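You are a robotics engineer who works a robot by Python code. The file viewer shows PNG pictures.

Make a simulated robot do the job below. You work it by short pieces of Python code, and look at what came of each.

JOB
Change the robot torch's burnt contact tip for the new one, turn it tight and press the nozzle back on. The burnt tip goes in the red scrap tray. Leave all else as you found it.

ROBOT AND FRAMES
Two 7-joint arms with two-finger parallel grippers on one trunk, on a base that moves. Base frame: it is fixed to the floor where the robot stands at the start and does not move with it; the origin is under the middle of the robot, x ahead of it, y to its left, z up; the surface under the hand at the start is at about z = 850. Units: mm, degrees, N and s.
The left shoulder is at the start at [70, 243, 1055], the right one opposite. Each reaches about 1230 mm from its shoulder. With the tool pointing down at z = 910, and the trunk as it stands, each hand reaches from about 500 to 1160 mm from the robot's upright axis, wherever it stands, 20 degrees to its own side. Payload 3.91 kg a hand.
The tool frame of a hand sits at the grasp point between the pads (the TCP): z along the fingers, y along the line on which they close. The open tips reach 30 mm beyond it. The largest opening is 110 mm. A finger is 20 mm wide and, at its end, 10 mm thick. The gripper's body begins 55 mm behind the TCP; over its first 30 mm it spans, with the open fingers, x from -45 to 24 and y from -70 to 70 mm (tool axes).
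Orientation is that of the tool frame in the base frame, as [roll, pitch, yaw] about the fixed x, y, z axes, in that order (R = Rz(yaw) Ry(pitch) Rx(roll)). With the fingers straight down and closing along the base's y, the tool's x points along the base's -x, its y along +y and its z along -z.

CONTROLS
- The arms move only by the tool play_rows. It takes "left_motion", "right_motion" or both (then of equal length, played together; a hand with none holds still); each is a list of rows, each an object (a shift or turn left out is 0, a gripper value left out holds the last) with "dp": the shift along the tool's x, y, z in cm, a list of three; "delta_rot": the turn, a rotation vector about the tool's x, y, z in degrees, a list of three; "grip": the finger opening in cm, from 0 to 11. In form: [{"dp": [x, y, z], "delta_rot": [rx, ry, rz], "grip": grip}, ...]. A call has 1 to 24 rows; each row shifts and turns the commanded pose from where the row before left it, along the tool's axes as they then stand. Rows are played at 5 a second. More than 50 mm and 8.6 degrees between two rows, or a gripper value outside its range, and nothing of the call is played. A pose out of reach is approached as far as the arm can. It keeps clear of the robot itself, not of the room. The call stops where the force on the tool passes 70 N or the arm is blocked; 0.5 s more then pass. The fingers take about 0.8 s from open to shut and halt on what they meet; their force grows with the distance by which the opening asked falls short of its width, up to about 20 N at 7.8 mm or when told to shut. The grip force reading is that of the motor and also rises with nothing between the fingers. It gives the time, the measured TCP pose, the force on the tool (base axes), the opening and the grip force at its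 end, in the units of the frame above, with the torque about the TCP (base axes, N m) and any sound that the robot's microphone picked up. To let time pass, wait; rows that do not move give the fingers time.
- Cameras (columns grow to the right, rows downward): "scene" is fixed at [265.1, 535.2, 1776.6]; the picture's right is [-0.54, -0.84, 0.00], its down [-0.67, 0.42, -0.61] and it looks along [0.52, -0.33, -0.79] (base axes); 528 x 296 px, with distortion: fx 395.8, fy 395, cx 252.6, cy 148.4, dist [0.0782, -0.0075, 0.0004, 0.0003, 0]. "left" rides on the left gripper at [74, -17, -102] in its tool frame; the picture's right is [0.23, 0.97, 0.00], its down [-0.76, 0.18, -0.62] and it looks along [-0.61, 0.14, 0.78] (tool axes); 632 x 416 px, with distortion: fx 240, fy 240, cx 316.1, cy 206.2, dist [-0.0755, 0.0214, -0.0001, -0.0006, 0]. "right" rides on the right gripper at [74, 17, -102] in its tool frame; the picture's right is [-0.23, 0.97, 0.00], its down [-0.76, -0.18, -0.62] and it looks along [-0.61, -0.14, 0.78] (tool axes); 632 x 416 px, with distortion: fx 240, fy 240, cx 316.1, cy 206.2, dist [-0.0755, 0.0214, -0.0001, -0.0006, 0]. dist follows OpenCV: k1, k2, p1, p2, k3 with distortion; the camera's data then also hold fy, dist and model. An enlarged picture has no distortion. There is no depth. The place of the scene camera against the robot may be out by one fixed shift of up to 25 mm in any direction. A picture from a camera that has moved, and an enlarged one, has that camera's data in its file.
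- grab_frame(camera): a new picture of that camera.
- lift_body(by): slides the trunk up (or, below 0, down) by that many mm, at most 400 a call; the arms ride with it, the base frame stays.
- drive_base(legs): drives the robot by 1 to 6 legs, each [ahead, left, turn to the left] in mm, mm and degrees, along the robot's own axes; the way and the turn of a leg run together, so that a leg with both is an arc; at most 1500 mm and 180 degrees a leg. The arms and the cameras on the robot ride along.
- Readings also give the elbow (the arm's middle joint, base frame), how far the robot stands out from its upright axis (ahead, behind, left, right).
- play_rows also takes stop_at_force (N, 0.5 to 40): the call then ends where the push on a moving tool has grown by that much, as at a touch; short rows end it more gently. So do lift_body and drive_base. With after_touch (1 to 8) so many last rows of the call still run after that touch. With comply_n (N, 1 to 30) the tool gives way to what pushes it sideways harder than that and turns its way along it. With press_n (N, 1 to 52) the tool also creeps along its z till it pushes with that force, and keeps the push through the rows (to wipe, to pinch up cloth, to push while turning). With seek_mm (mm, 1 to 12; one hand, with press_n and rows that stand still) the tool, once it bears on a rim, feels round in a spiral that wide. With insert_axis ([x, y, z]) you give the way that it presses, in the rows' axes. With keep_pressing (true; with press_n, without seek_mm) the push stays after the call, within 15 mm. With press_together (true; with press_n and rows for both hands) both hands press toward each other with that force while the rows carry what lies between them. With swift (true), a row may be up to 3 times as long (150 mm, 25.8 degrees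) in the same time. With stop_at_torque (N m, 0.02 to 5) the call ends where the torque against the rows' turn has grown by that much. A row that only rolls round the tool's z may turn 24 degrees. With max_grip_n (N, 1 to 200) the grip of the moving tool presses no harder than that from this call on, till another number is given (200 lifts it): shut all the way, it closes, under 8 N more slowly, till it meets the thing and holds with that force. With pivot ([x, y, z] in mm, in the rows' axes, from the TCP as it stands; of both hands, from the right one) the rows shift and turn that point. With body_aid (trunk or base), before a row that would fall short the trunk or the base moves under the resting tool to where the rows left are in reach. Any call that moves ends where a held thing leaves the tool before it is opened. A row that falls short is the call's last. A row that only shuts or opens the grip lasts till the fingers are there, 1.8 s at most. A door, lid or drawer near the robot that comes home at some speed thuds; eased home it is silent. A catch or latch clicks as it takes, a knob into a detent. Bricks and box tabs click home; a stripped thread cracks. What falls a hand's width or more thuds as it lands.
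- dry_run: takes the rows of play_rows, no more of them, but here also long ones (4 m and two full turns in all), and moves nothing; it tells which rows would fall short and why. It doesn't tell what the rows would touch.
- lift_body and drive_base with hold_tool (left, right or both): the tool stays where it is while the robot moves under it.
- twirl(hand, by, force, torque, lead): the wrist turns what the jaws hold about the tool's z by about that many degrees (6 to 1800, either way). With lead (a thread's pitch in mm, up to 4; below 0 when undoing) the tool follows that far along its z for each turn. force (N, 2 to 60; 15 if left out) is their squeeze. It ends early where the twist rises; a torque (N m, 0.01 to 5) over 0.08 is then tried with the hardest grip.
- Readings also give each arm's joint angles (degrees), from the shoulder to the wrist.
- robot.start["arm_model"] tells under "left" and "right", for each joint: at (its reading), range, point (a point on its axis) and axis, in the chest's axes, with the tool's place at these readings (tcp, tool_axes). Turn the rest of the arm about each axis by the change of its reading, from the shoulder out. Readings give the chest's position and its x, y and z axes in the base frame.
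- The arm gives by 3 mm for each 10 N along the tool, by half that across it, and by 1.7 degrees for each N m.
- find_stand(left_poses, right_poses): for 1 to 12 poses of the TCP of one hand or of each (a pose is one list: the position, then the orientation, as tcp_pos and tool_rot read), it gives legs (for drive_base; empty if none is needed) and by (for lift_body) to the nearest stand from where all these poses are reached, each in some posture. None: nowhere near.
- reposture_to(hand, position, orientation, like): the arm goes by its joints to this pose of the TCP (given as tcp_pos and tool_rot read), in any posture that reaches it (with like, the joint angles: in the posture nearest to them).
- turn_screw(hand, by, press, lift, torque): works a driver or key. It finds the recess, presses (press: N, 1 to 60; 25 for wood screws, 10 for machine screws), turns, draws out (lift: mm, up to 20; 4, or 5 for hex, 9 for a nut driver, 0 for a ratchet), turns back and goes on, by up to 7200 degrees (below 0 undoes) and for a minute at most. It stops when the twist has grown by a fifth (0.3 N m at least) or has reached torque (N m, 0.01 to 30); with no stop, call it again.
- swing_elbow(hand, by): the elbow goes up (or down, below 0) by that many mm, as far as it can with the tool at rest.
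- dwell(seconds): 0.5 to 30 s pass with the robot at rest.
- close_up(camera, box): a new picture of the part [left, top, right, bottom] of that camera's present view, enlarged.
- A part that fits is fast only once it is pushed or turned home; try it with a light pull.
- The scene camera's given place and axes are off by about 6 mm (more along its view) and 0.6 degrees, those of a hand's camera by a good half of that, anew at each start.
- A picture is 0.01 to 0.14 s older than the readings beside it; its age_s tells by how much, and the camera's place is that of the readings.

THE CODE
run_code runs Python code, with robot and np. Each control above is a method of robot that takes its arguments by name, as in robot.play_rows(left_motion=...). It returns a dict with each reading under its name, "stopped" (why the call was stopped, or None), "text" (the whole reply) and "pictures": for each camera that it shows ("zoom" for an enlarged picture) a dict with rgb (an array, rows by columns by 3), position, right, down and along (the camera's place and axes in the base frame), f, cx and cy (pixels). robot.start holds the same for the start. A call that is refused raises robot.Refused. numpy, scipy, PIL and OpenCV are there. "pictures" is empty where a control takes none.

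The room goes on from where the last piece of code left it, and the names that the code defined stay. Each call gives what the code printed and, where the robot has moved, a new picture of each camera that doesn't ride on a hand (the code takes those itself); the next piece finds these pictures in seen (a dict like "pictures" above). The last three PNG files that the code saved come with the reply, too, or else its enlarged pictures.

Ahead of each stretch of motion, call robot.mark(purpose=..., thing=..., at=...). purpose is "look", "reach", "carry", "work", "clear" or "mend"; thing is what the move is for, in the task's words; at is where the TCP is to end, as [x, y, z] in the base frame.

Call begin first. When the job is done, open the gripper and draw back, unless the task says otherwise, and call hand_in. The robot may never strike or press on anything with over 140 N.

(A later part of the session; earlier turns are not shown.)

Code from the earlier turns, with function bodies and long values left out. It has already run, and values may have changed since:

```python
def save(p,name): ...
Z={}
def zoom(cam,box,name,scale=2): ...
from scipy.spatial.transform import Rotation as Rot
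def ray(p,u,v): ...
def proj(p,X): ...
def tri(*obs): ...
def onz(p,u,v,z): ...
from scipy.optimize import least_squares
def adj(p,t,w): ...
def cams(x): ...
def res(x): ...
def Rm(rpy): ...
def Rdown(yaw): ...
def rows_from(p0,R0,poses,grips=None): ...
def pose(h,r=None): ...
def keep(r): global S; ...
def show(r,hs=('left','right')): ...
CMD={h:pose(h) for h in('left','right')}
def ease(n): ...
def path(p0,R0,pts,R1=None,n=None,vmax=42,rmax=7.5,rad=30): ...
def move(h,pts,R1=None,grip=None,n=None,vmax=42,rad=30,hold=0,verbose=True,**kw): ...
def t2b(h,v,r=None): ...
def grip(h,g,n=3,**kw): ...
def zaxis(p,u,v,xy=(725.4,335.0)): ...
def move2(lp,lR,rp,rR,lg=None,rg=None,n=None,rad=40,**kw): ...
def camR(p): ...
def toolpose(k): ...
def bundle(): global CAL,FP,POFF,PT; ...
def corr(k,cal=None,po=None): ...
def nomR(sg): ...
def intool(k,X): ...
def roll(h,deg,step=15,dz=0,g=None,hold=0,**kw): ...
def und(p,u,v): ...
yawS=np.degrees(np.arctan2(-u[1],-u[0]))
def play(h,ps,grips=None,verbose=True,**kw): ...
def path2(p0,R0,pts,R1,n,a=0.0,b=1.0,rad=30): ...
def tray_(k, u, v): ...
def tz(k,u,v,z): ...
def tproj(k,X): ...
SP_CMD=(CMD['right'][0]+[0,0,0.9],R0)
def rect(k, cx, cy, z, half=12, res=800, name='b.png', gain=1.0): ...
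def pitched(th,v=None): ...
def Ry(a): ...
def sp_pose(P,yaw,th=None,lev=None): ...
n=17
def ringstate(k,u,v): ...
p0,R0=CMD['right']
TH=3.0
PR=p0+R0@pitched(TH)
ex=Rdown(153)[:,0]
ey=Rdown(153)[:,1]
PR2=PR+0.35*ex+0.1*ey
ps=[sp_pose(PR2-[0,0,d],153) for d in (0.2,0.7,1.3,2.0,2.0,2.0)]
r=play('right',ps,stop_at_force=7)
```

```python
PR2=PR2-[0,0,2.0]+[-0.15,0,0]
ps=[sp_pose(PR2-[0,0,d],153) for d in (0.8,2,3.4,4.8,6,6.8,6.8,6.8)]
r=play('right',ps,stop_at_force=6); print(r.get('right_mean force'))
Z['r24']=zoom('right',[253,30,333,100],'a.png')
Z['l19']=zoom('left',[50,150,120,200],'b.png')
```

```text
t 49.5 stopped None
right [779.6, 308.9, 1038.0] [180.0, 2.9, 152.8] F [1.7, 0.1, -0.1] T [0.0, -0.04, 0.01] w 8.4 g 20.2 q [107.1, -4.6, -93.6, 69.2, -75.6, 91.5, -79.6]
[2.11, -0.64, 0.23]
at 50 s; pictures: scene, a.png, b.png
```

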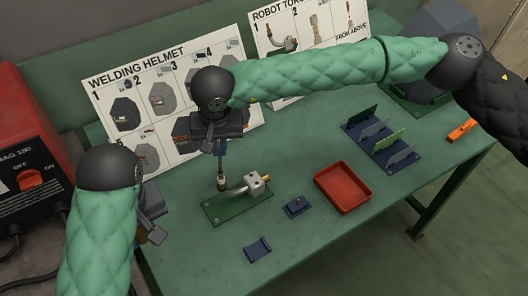

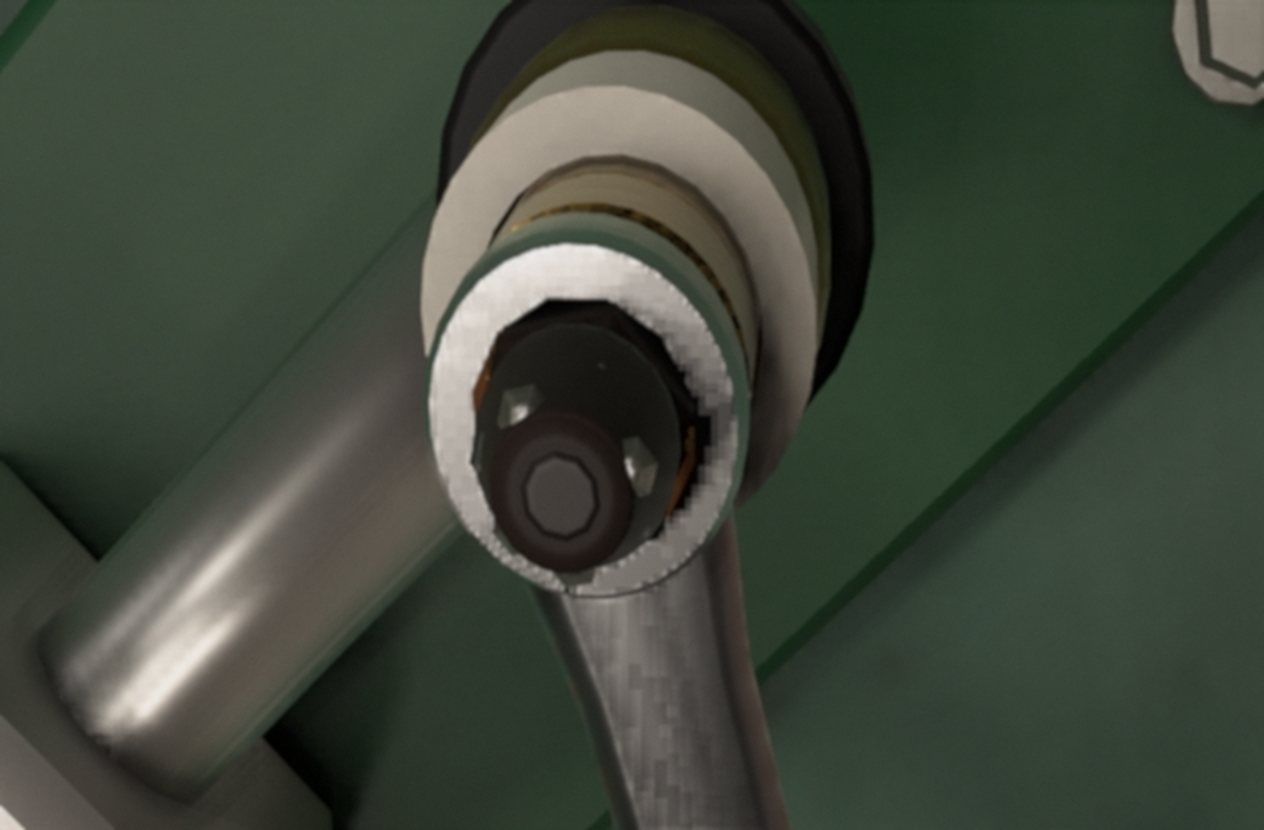

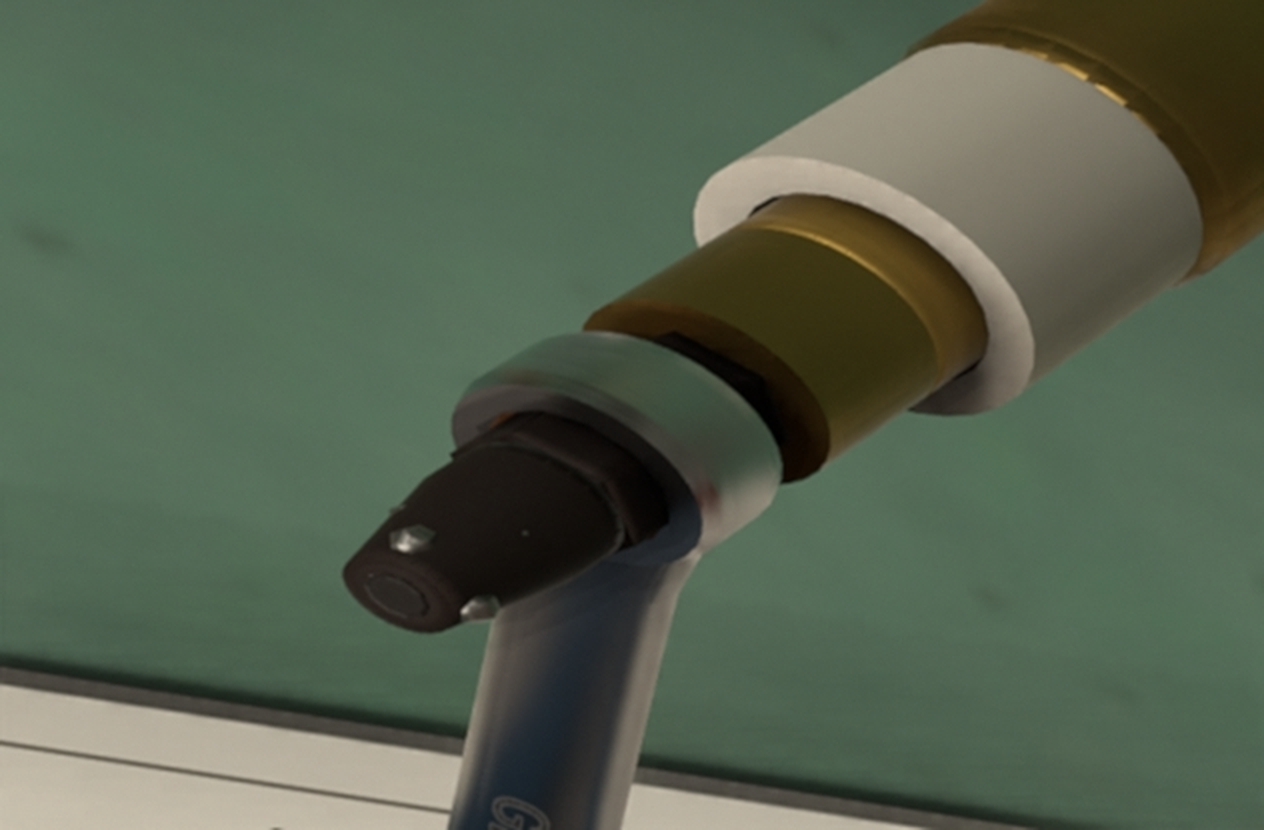

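```python
PR=PR2-[0,0,6.8]+[0.15,-0.05,0]; YAW=153.0
def tq(r):
    F=np.array(r.get('right_mean force') or r['right_contact_force']); T=np.array(r['right_torque']); d=(CMD['right'][0]-PR)/1000
    return F, T[2]+d[0]*F[1]-d[1]*F[0]
def swing(to,step=2.0,hold=0,dz=0,**kw):
    global YAW,PR
    n=max(1,int(np.ceil(abs(to-YAW)/step)))
    ps=[sp_pose(PR+[0,0,dz*(i+1)/n],YAW+(to-YAW)*(i+1)/n) for i in range(n)]; ps+=[ps[-1]]*hold
    r=play('right',ps,**kw)
    if r['stopped'] is None: YAW=to; PR=PR+[0,0,dz]
    else:
        YAW=r['right_tool_rot'][2]%360; CMD['right']=sp_pose(PR,YAW)
    print('yaw',YAW,'torque on axis',tq(r), [l for l in r['text'].split('\n') if 'sound' in l or 'hear' in l])
    return r
r=swing(163,stop_at_force=28)
Z['r25']=zoom('right',[253,30,333,100],'a.png')
Z['l20']=zoom('left',[50,150,120,200],'b.png')
```

```text
t 50.9 stopped None
right [782.4, 318.2, 1037.4] [-179.3, 3.0, 162.9] F [-2.7, -4.4, 0.8] T [-0.13, 0.08, -0.08] w 8.4 g 19.7 q [106.6, -5.9, -93.1, 67.1, -76.3, 92.3, -90.1]
yaw 163 torque on axis (array([-2.7, -4.4,  0.8]), np.float64(-0.37572926092358655)) []
at 51 s; pictures: scene, a.png, b.png
```

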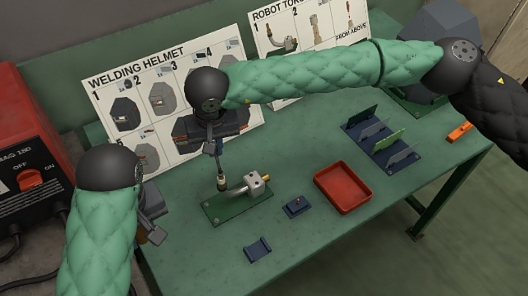

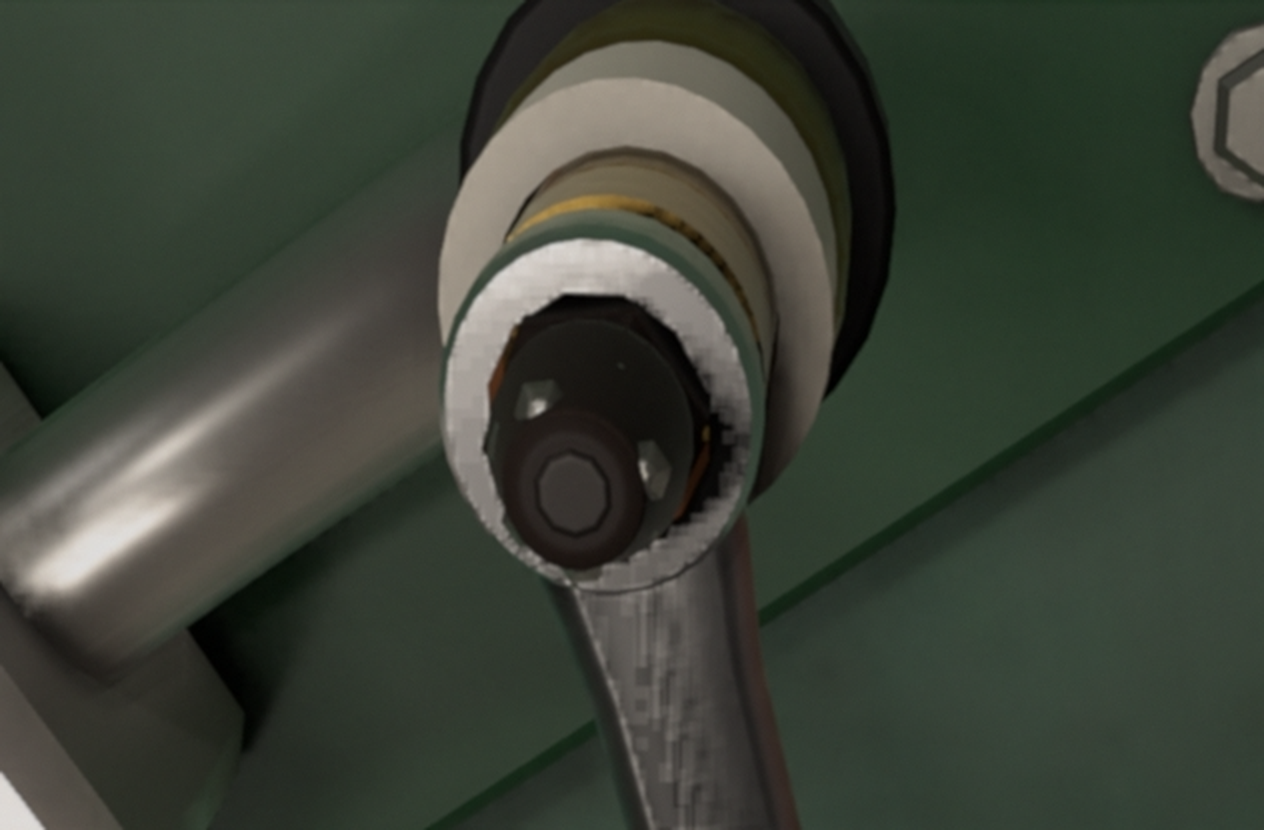

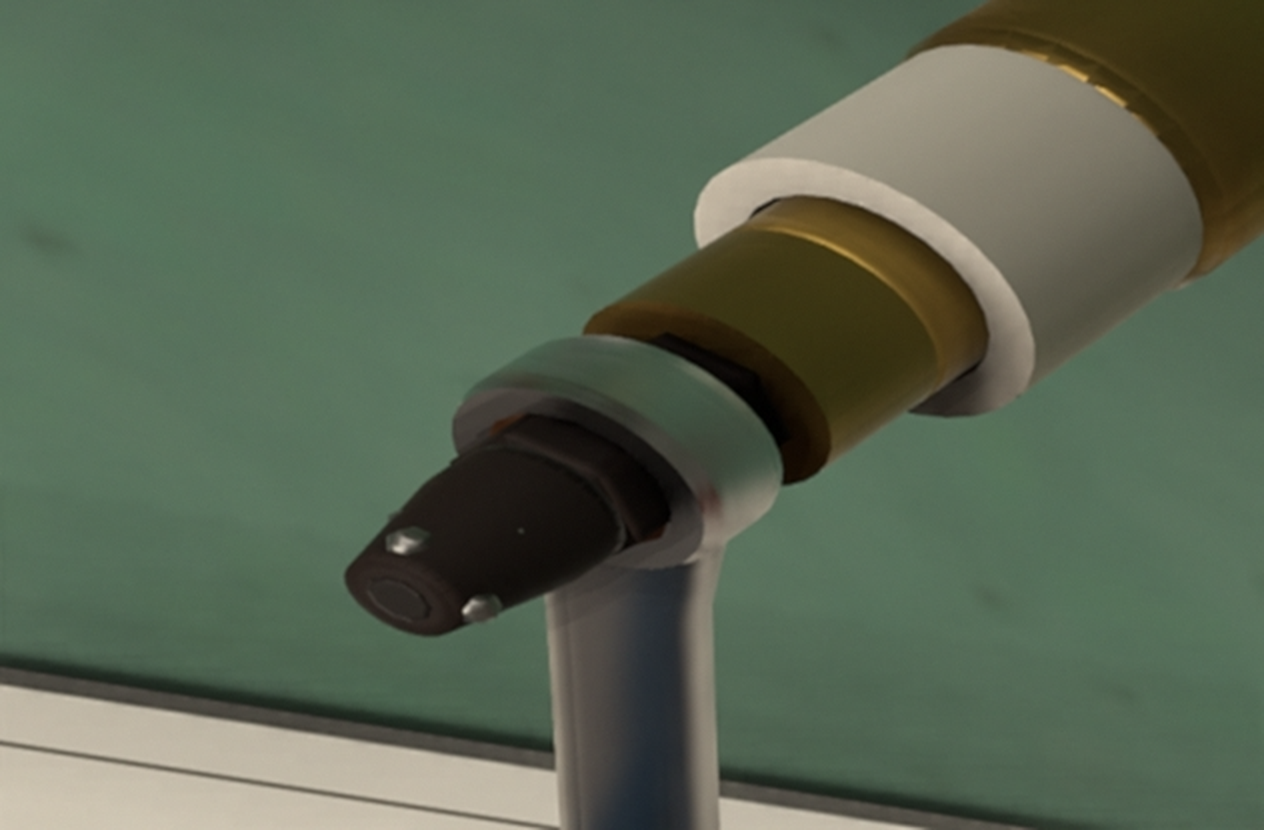

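```python
r=swing(178,step=3,stop_at_force=28)
if r['stopped'] is None and abs(tq(r)[1])>0.1: r=swing(198,step=4,dz=0.1,stop_at_force=28)
Z['r26']=zoom('right',[253,30,333,100],'a.png')
Z['l21']=zoom('left',[50,150,120,200],'b.png')
```

```text
t 52.3 stopped None
right [785.4, 332.0, 1037.2] [-179.4, 2.8, 178.3] F [-2.5, -2.9, -0.8] T [-0.06, 0.02, 0.01] w 8.4 g 20.2 q [105.7, -7.5, -91.9, 64.9, -77.4, 92.4, -105.9]
yaw 178 torque on axis (array([-2.5, -2.9, -0.8]), np.float64(-0.16648499785167034)) []
t 53.7 stopped None
right [781.6, 354.8, 1037.3] [-179.5, 2.8, -162.0] F [-1.1, -2.7, 0.4] T [-0.04, 0.07, 0.06] w 8.4 g 20.1 q [104.9, -9.2, -90.4, 63.0, -78.5, 92.4, -125.4]
yaw 198 torque on axis (array([-1.1, -2.7,  0.4]), np.float64(-0.07169200117427352)) []
at 54 s; pictures: scene, a.png, b.png
```

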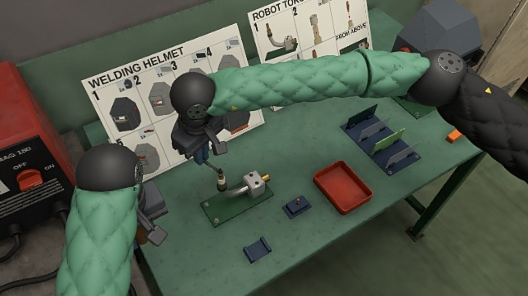

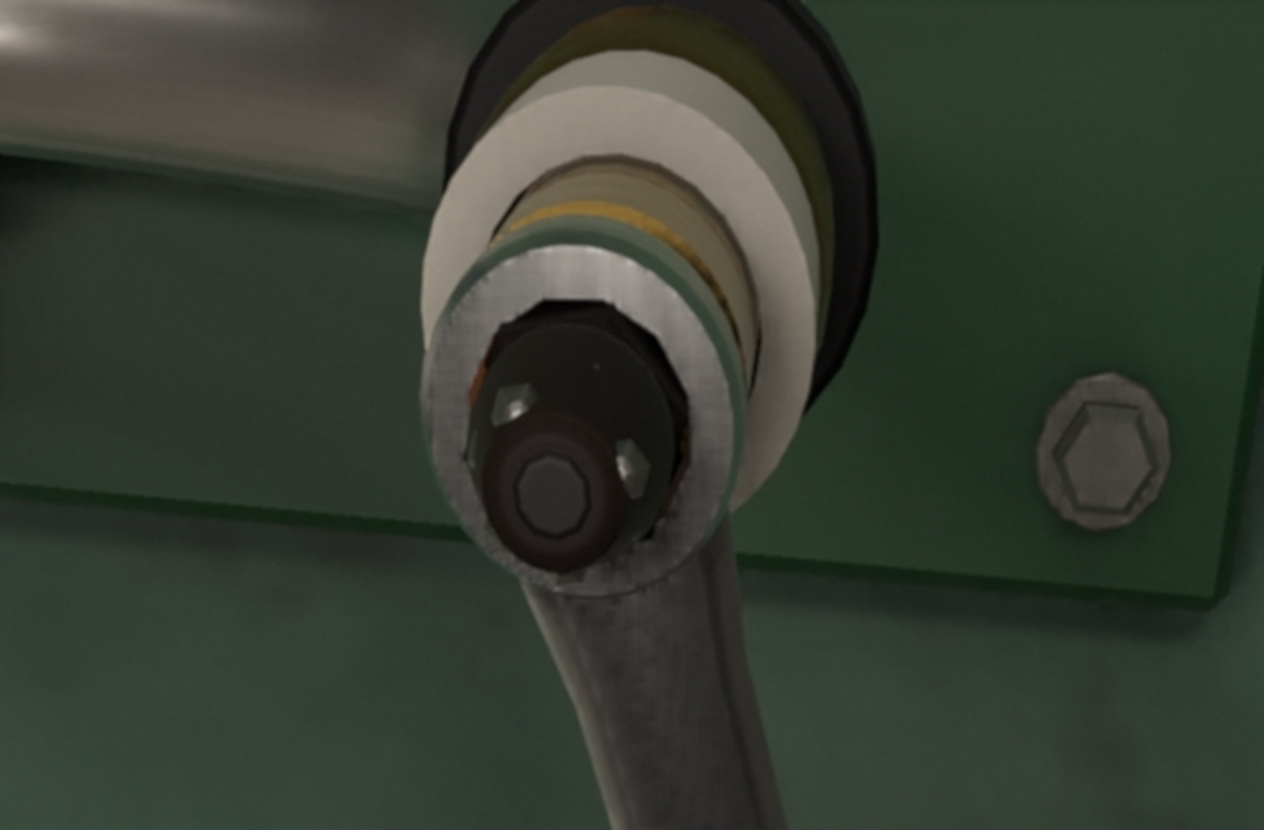

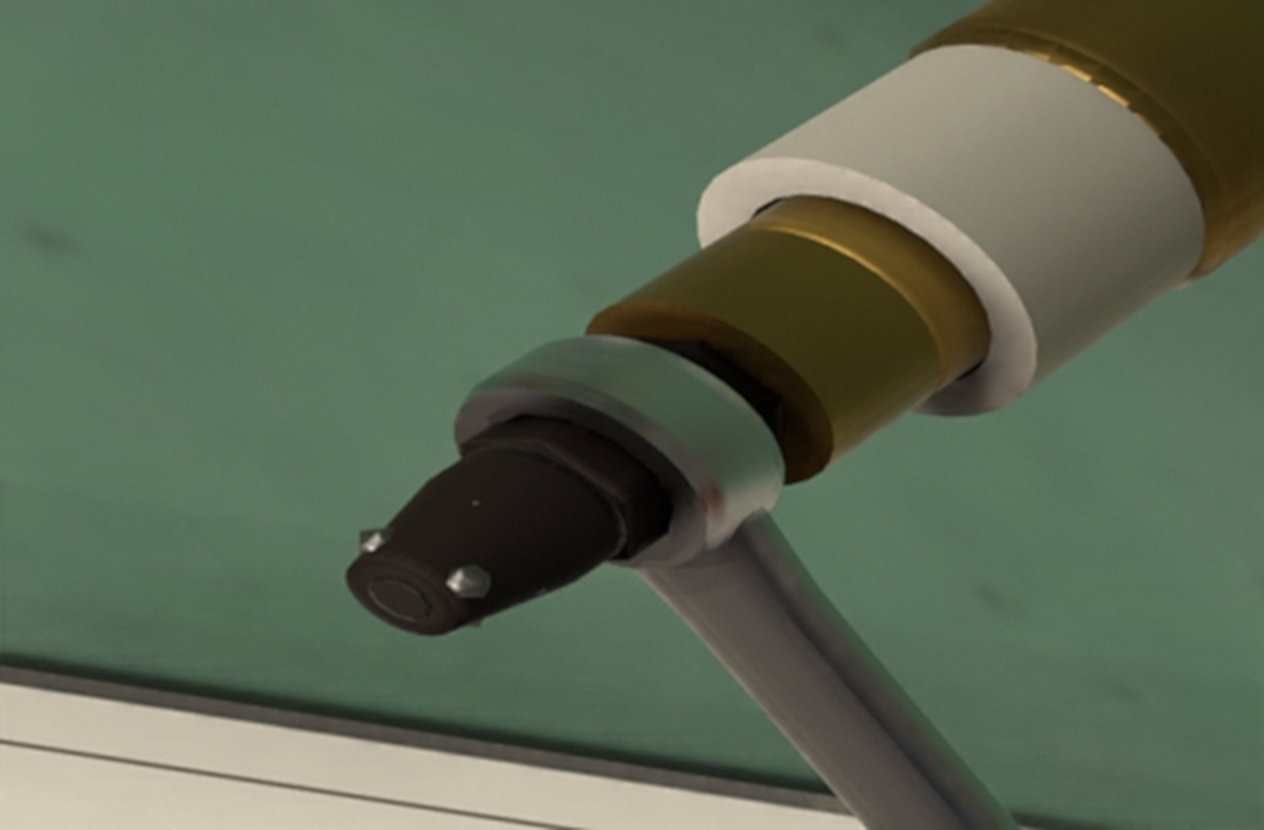

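```python
PR=PR+[-0.15,-0.3,0]
r=swing(221,step=5,dz=0.1,hold=0,stop_at_force=20)
Z['r27']=zoom('right',[253,30,333,100],'a.png')
# take the twist off the ring and lift it clear
robot.mark(purpose='carry',thing='ring spanner',at=list(SP_CMD[0]))
F=np.array(r['right_contact_force']); PR[:2]+=F[:2]*0.12
ps=[sp_pose(PR+[0,0,d],YAW-1.5) for d in (0.3,2,5,9,14,20,26,30)]
r=play('right',ps,stop_at_force=6)
Z['r28']=zoom('right',[253,30,333,100],'b.png')
Z['l22']=zoom('left',[10,130,150,230],'c.png')
```

```text
t 55.1 stopped None
right [771.3, 373.8, 1037.2] [-179.9, 2.9, -138.8] F [0.3, -0.5, -0.5] T [0.03, -0.04, 0.01] w 8.4 g 20.3 q [103.9, -10.6, -88.6, 62.4, -79.3, 92.3, -147.4]
yaw 221 torque on axis (array([ 0.3, -0.5, -0.5]), np.float64(-0.023984996719613905)) []
t 57.3 stopped None
right [773.6, 373.2, 1067.9] [-179.9, 2.8, -140.4] F [0.8, 0.2, -0.8] T [0.0, 0.0, -0.03] w 8.4 g 20.5 q [105.6, -11.1, -87.5, 60.7, -78.3, 94.2, -146.8]
at 57 s; pictures: scene, a.png, b.png, c.png
```

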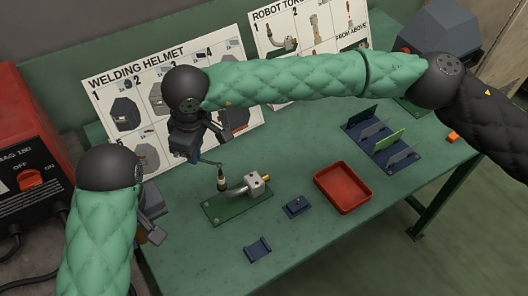

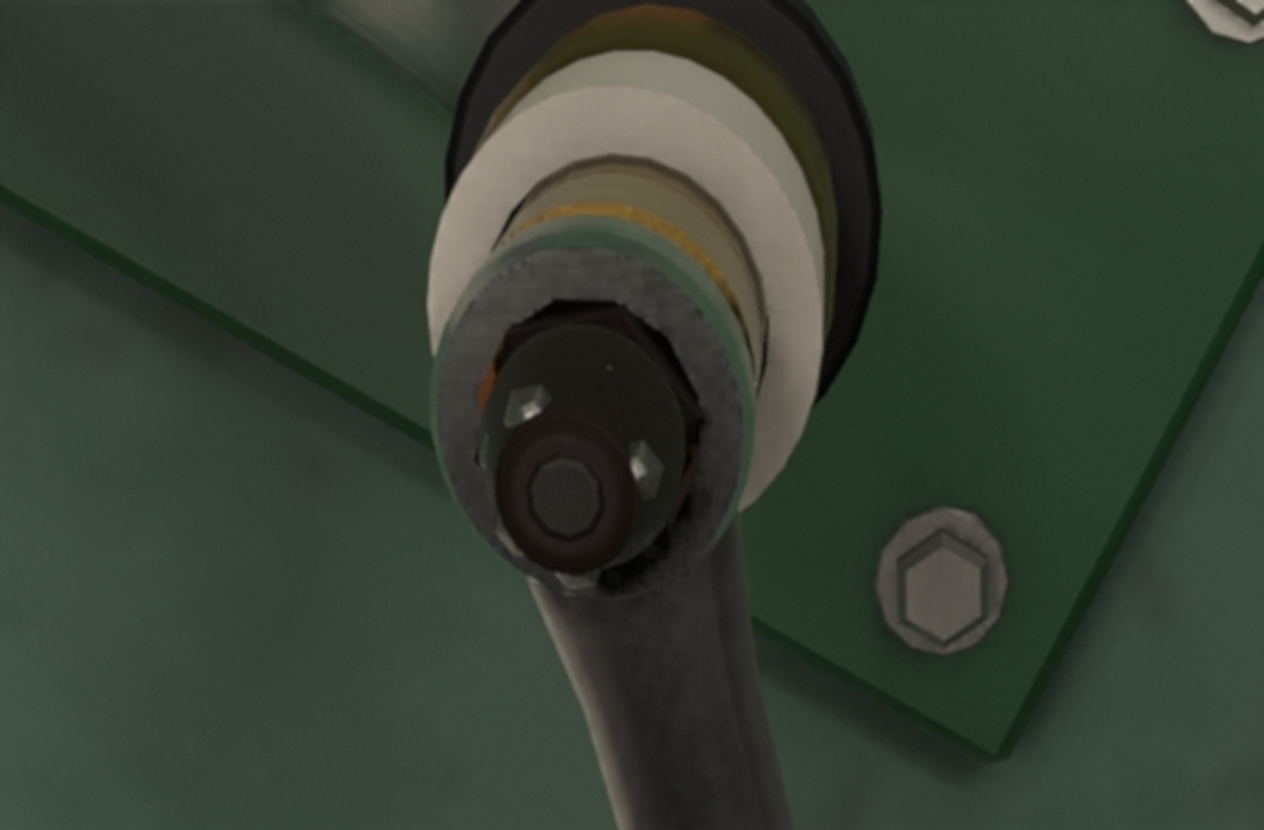

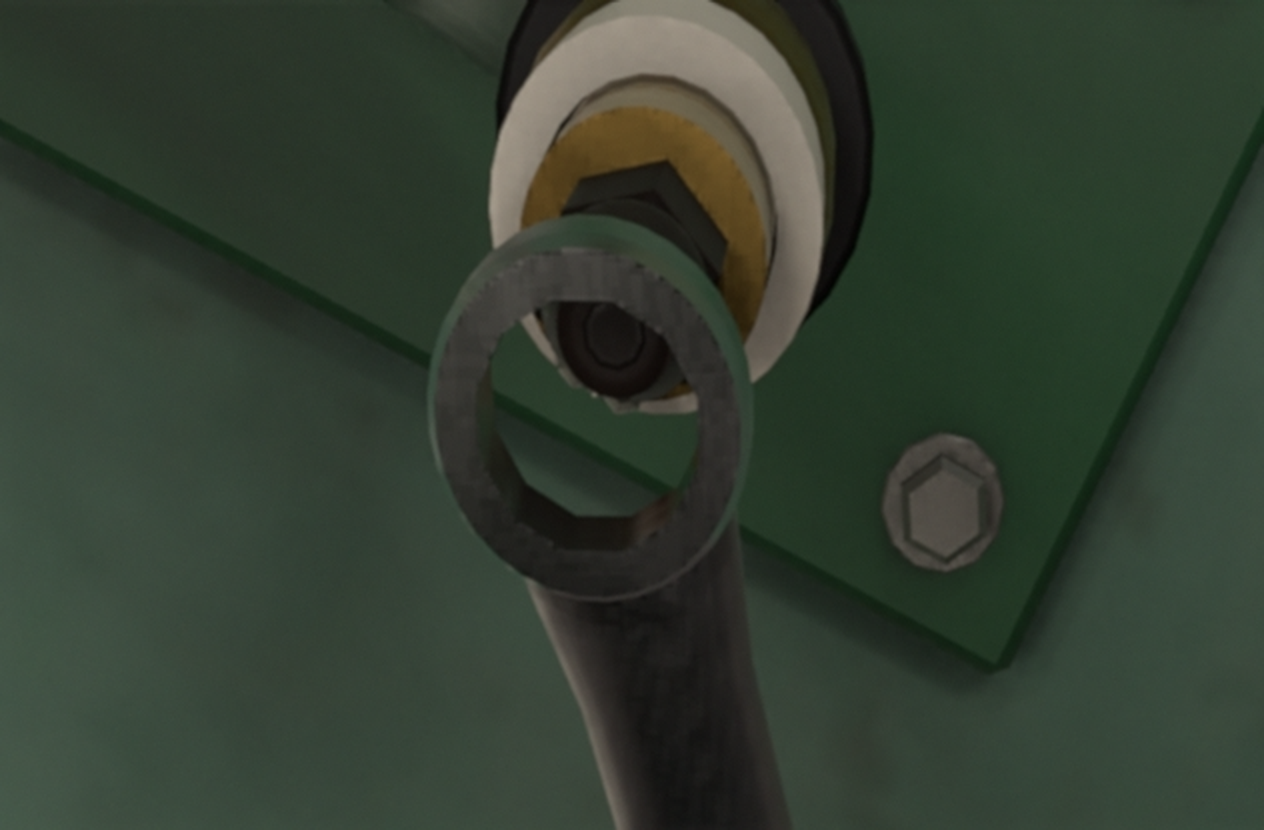

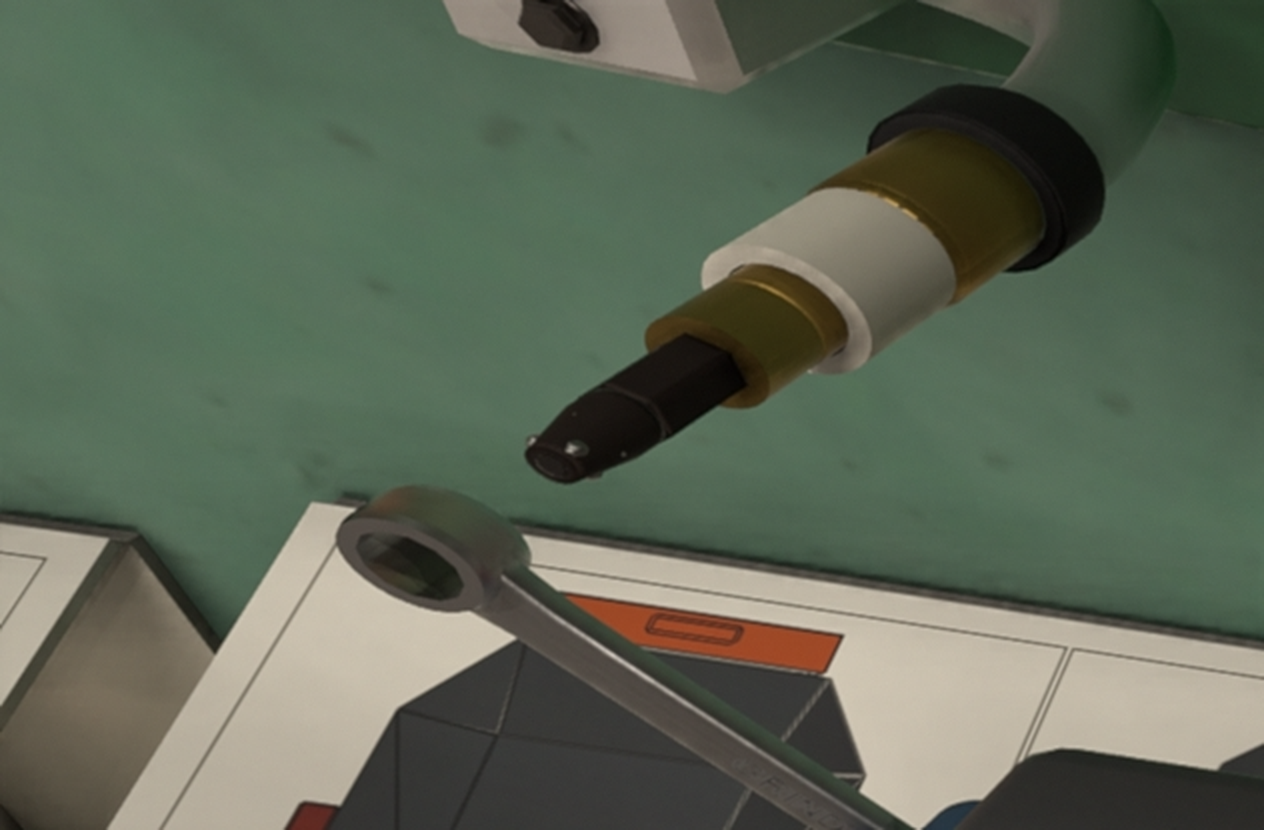

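```python
TH=3.3
PR_END=PR.copy()
PS=SP_CMD[0]+SP_CMD[1]@pitched(0)   # ring's place on the bench
pe,Re=sp_pose(PS+[0,0,7],yawS)
p0,R0=CMD['right']
ps=path2(p0,R0,[[p0[0]+25,p0[1]-60,1078],[pe[0]-18,pe[1]+20,1050],[pe[0],pe[1],960],pe],Re,24,a=0.0,b=0.8,rad=45)
print(np.array([np.r_[p,p+R@pitched(TH)] for p,R in ps]))
print(max(np.linalg.norm(w['delta_rot']) for w in rows_from(p0,R0,ps)))
r=play('right',ps)
ps=[sp_pose(PS+[0,0,d],yawS) for d in (5,3.2,2,1.2,0.5,-0.2,-0.9)]
r=play('right',ps,stop_at_force=2.5)
Z['r29']=zoom('right',[230,20,430,220],'a.png')
```

```text
[[ 774.75  369.27 1066.99  726.89  334.45 1043.34]
 [ 777.4   362.92 1068.25  727.02  331.85 1044.59]
 [ 780.87  354.59 1069.89  727.91  328.18 1046.22]
 [ 785.1   344.32 1071.61  729.72  323.46 1047.93]
 [ 789.99  332.16 1072.99  732.61  317.71 1049.29]
 [ 795.43  318.22 1073.53  736.71  310.95 1049.81]
 [ 801.26  302.75 1072.95  742.11  303.22 1049.22]
 [ 807.33  286.01 1070.89  748.81  294.57 1047.13]
 [ 813.48  268.37 1067.21  756.75  285.06 1043.42]
 [ 819.79  250.   1062.82  766.    274.57 1039.01]
 [ 826.29  231.18 1058.03  776.51  263.07 1034.19]
 [ 832.92  213.54 1049.44  788.02  251.97 1025.58]
 [ 839.14  199.34 1035.76  799.73  243.37 1011.88]
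 [ 844.31  190.09 1018.32  810.71  238.7   994.42]
 [ 848.31  185.08  999.5   820.56  237.24  975.59]
 [ 851.44  181.6   981.04  829.31  236.38  957.12]
 [ 853.68  179.11  963.44  836.72  235.69  939.5 ]
 [ 855.13  177.5   947.03  842.7   235.25  923.08]
 [ 855.92  176.62  932.11  847.29  235.06  908.15]
 [ 856.21  176.3   918.93  848.24  234.83  894.97]
 [ 856.24  176.27  907.69  848.28  234.79  883.73]
 [ 856.24  176.27  898.52  848.28  234.79  874.57]
 [ 856.24  176.27  891.52  848.28  234.79  867.57]
 [ 856.24  176.27  886.75  848.28  234.79  862.8 ]]
8.152611506544297
t 62.5 stopped None
right [855.3, 175.5, 886.6] [-179.8, 3.5, 97.7] F [-0.3, -0.1, 0.3] T [-0.04, -0.01, 0.0] w 8.4 g 20.5 q [101.4, 4.8, -104.1, 72.4, -77.1, 83.7, -32.3]
t 64.5 stopped None
right [854.6, 174.4, 881.6] [-179.9, 3.3, 97.6] F [0.5, -1.1, 2.5] T [0.04, -0.04, 0.0] w 8.4 g 19.8 q [101.0, 4.9, -104.3, 72.6, -77.5, 83.3, -32.2]
at 64 s; pictures: scene, a.png
```

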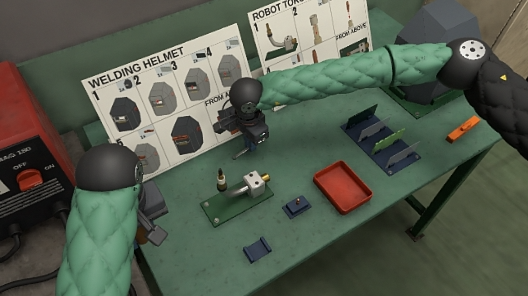

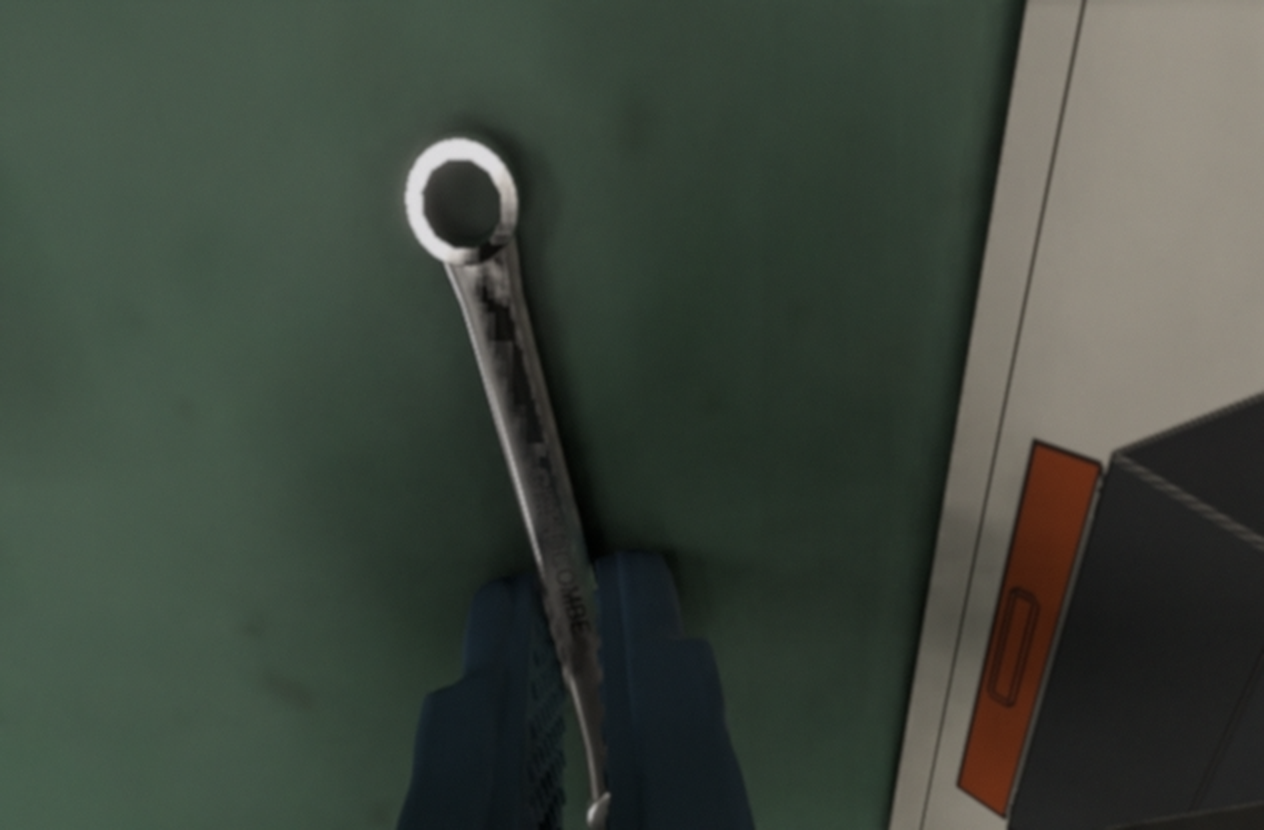

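```python
print(PR_END)
robot.mark(purpose='clear',thing='ring spanner',at=[856,176,930])
r=grip('right',1.8,1)
AXC=np.array([727.4,335.7])
robot.mark(purpose='reach',thing='burnt contact tip',at=[AXC[0],AXC[1],1034.4])
p0,R0=CMD['right']
ps=path2(p0,R0,[[p0[0],p0[1],940],[p0[0]-30,p0[1]+35,1070],[AXC[0],AXC[1],1090],[AXC[0],AXC[1],1034.4]],Rdown(62.6),23,a=0.15,b=0.75,rad=28)
print(np.array([p for p,R in ps]))
r=play('right',ps); print(r['text'])
Z['r30']=zoom('right',[276,140,356,200],'a.png')
Z['l23']=zoom('left',[10,130,150,230],'c.png')
```

```text
[ 727.34  335.85 1012.17]
t 65.2 stopped None
right [855.1, 174.8, 881.7] [-179.9, 3.4, 97.7] F [1.3, 0.3, 2.7] T [0.01, -0.04, -0.01] w 18.0 g 0.0 q [101.0, 4.8, -104.3, 72.4, -77.4, 83.3, -32.3]
[[ 856.24  176.27  884.55]
 [ 856.24  176.27  892.99]
 [ 856.24  176.27  904.1 ]
 [ 856.17  176.35  917.75]
 [ 855.29  177.37  933.71]
 [ 853.07  179.96  951.54]
 [ 849.16  184.52  970.67]
 [ 844.45  190.02  991.09]
 [ 839.46  195.84 1012.7 ]
 [ 834.27  201.89 1035.19]
 [ 827.7   209.71 1057.24]
 [ 815.28  225.09 1071.23]
 [ 800.31  243.91 1075.25]
 [ 785.59  262.45 1078.23]
 [ 771.44  280.26 1081.09]
 [ 758.07  297.09 1083.79]
 [ 745.69  312.67 1086.3 ]
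 [ 734.56  326.69 1084.97]
 [ 728.35  334.5  1073.15]
 [ 727.4   335.7  1059.65]
 [ 727.4   335.7  1048.54]
 [ 727.4   335.7  1040.1 ]
 [ 727.4   335.7  1034.4 ]]
t 70.2 stopped None
right [725.6, 335.1, 1034.3] [-179.8, 0.1, 62.8] F [-0.5, -0.4, -1.3] T [-0.02, 0.0, 0.0] w 18.1 g 0.0 q [111.8, -5.9, -98.7, 73.3, -66.4, 85.9, 14.0]
clock: 70.2
left_tcp_pos: [635.8, 544.7, 1101.8]
left_tool_rot: [179.9, -0.2, 180.0]
left_contact_force: [0.2, 0.5, -0.2]
left_torque: [0.0, -0.03, -0.02]
left_width: 24.9
left_gripper_force: 20.2
left_joint angles: [125.2, 76.6, -103.5, 107.8, 103.8, -107.2, 32.2]
left_elbow: [206.8, 758.5, 1143.6]
right_tcp_pos: [725.6, 335.1, 1034.3]
right_tool_rot: [-179.8, 0.1, 62.8]
right_contact_force: [-0.5, -0.4, -1.3]
right_torque: [-0.02, 0.0, 0.0]
right_width: 18.1
right_gripper_force: 0.0
right_joint angles: [111.8, -5.9, -98.7, 73.3, -66.4, 85.9, 14.0]
right_elbow: [567.2, -151.2, 1250.2]
right joints allow a turn about the tool's z of: [170.0, -180.0]
trunk travel left (down, up): [-502.0, 438.0]
robot x, y, heading: [-1.1, -0.2, -0.0]
stands out: [800.0, 270.0, 851.0, 311.0]
chest position: [9.1, 6.1, 1057.0]
chest axes: [[1.0, 0.0, -0.009], [-0.0001, 1.0, -0.006], [0.009, 0.006, 0.9999]]
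at 70 s; pictures: scene, a.png, c.png
```

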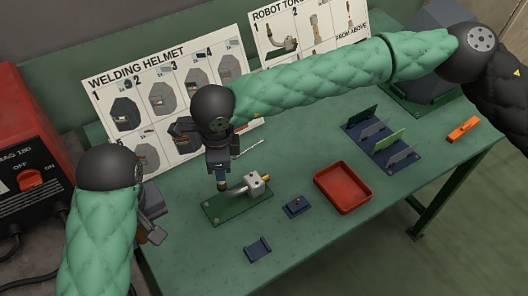

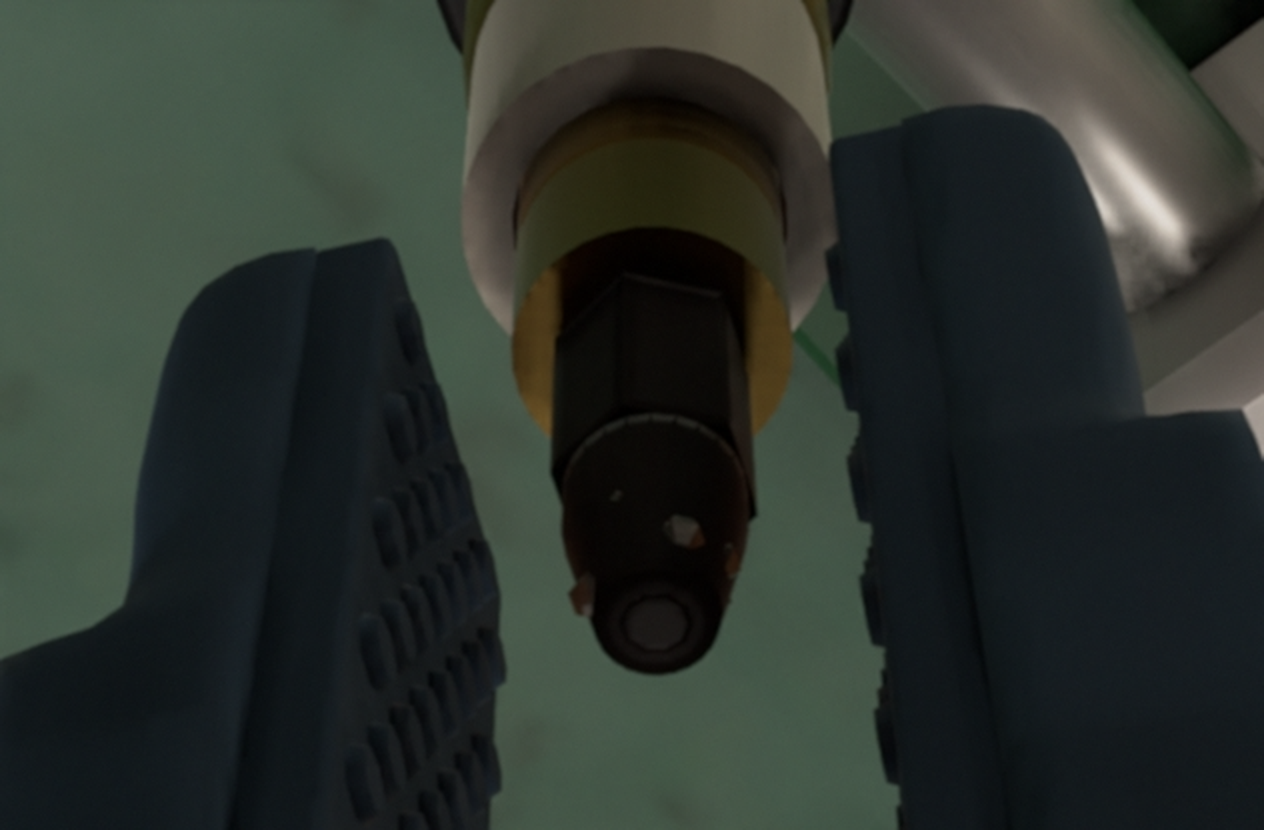

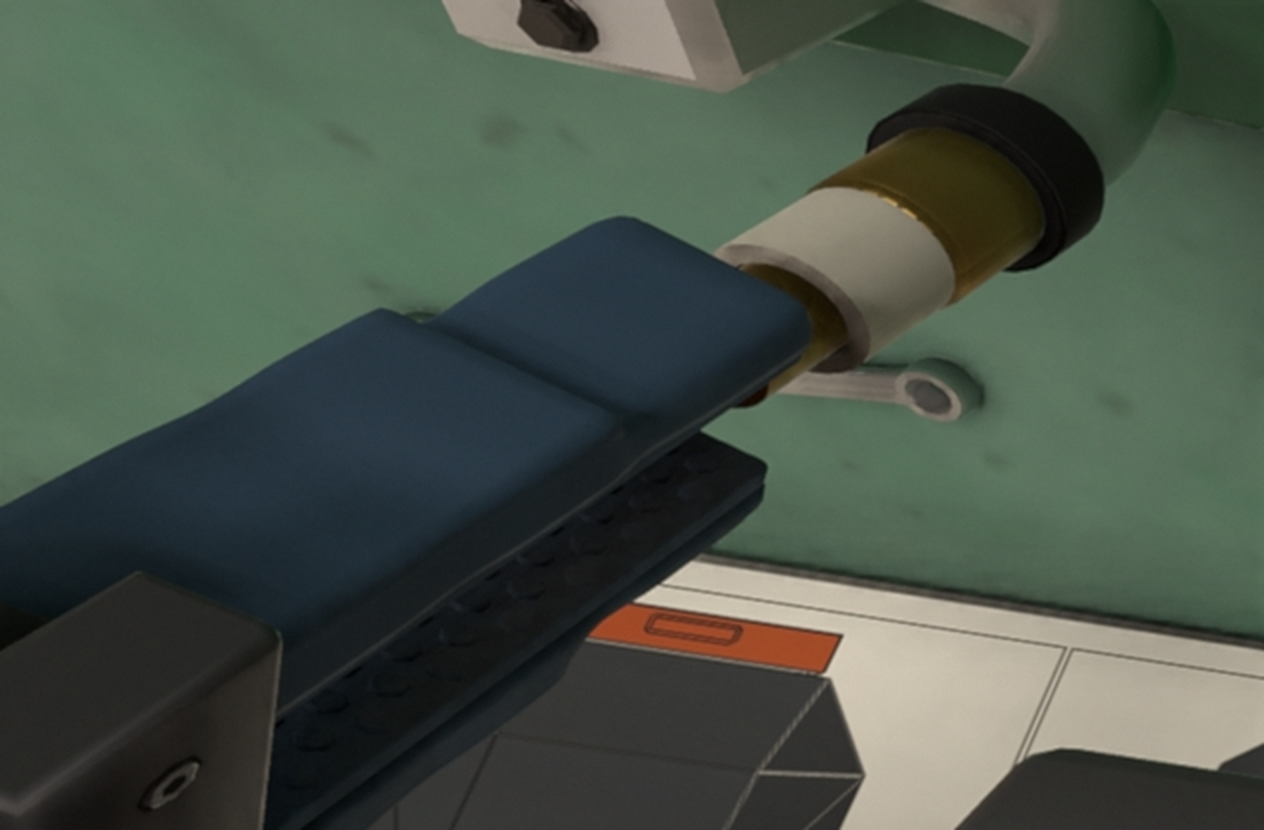

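```python
print(tz('r30',652,350,31.5),tz('r30',656,622,9.3))
robot.mark(purpose='work',thing='burnt contact tip',at=[AXC[0],AXC[1],1041])
r=keep(robot.twirl(hand='right',by=-360,force=20,lead=-1.0)); print(r['text'])
Z['r31']=zoom('right',[276,140,356,200],'a.png')
Z['l24']=zoom('left',[10,130,150,230],'c.png')
```

```text
[ 0.6  -0.01 31.5 ] [ 0.2  -0.09  9.3 ]
clock: 100.8
left_tcp_pos: [635.7, 544.7, 1101.9]
left_tool_rot: [179.9, -0.2, 180.0]
left_contact_force: [0.4, 0.3, -1.2]
left_mean force: [0.31, 0.06, -0.6]
left_torque: [0.02, 0.03, -0.01]
left_width: 24.9
left_gripper_force: 19.9
left_joint angles: [125.2, 76.6, -103.5, 107.8, 103.8, -107.2, 32.2]
left_elbow: [206.8, 758.5, 1143.6]
right_tcp_pos: [726.7, 335.6, 1036.2]
right_tool_rot: [-180.0, 0.4, 63.2]
right_contact_force: [-0.3, 0.6, -0.5]
right_mean force: [-0.08, 0.65, -0.39]
right_torque: [-0.01, 0.0, 0.0]
right_width: 15.5
right_gripper_force: 0.0
right_joint angles: [106.8, -5.6, -91.9, 73.0, -73.2, 91.4, 15.3]
right_elbow: [582.7, -151.7, 1211.4]
trunk travel left (down, up): [-503.0, 437.0]
robot x, y, heading: [-1.1, -0.2, -0.0]
stands out: [800.0, 270.0, 851.0, 311.0]
chest position: [9.1, 6.1, 1057.0]
chest axes: [[1.0, -0.0001, -0.0089], [0.0, 1.0, -0.006], [0.0089, 0.006, 0.9999]]
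fingers rolled: -360.0
strokes: 4
at 101 s; pictures: scene, a.png, c.png
```

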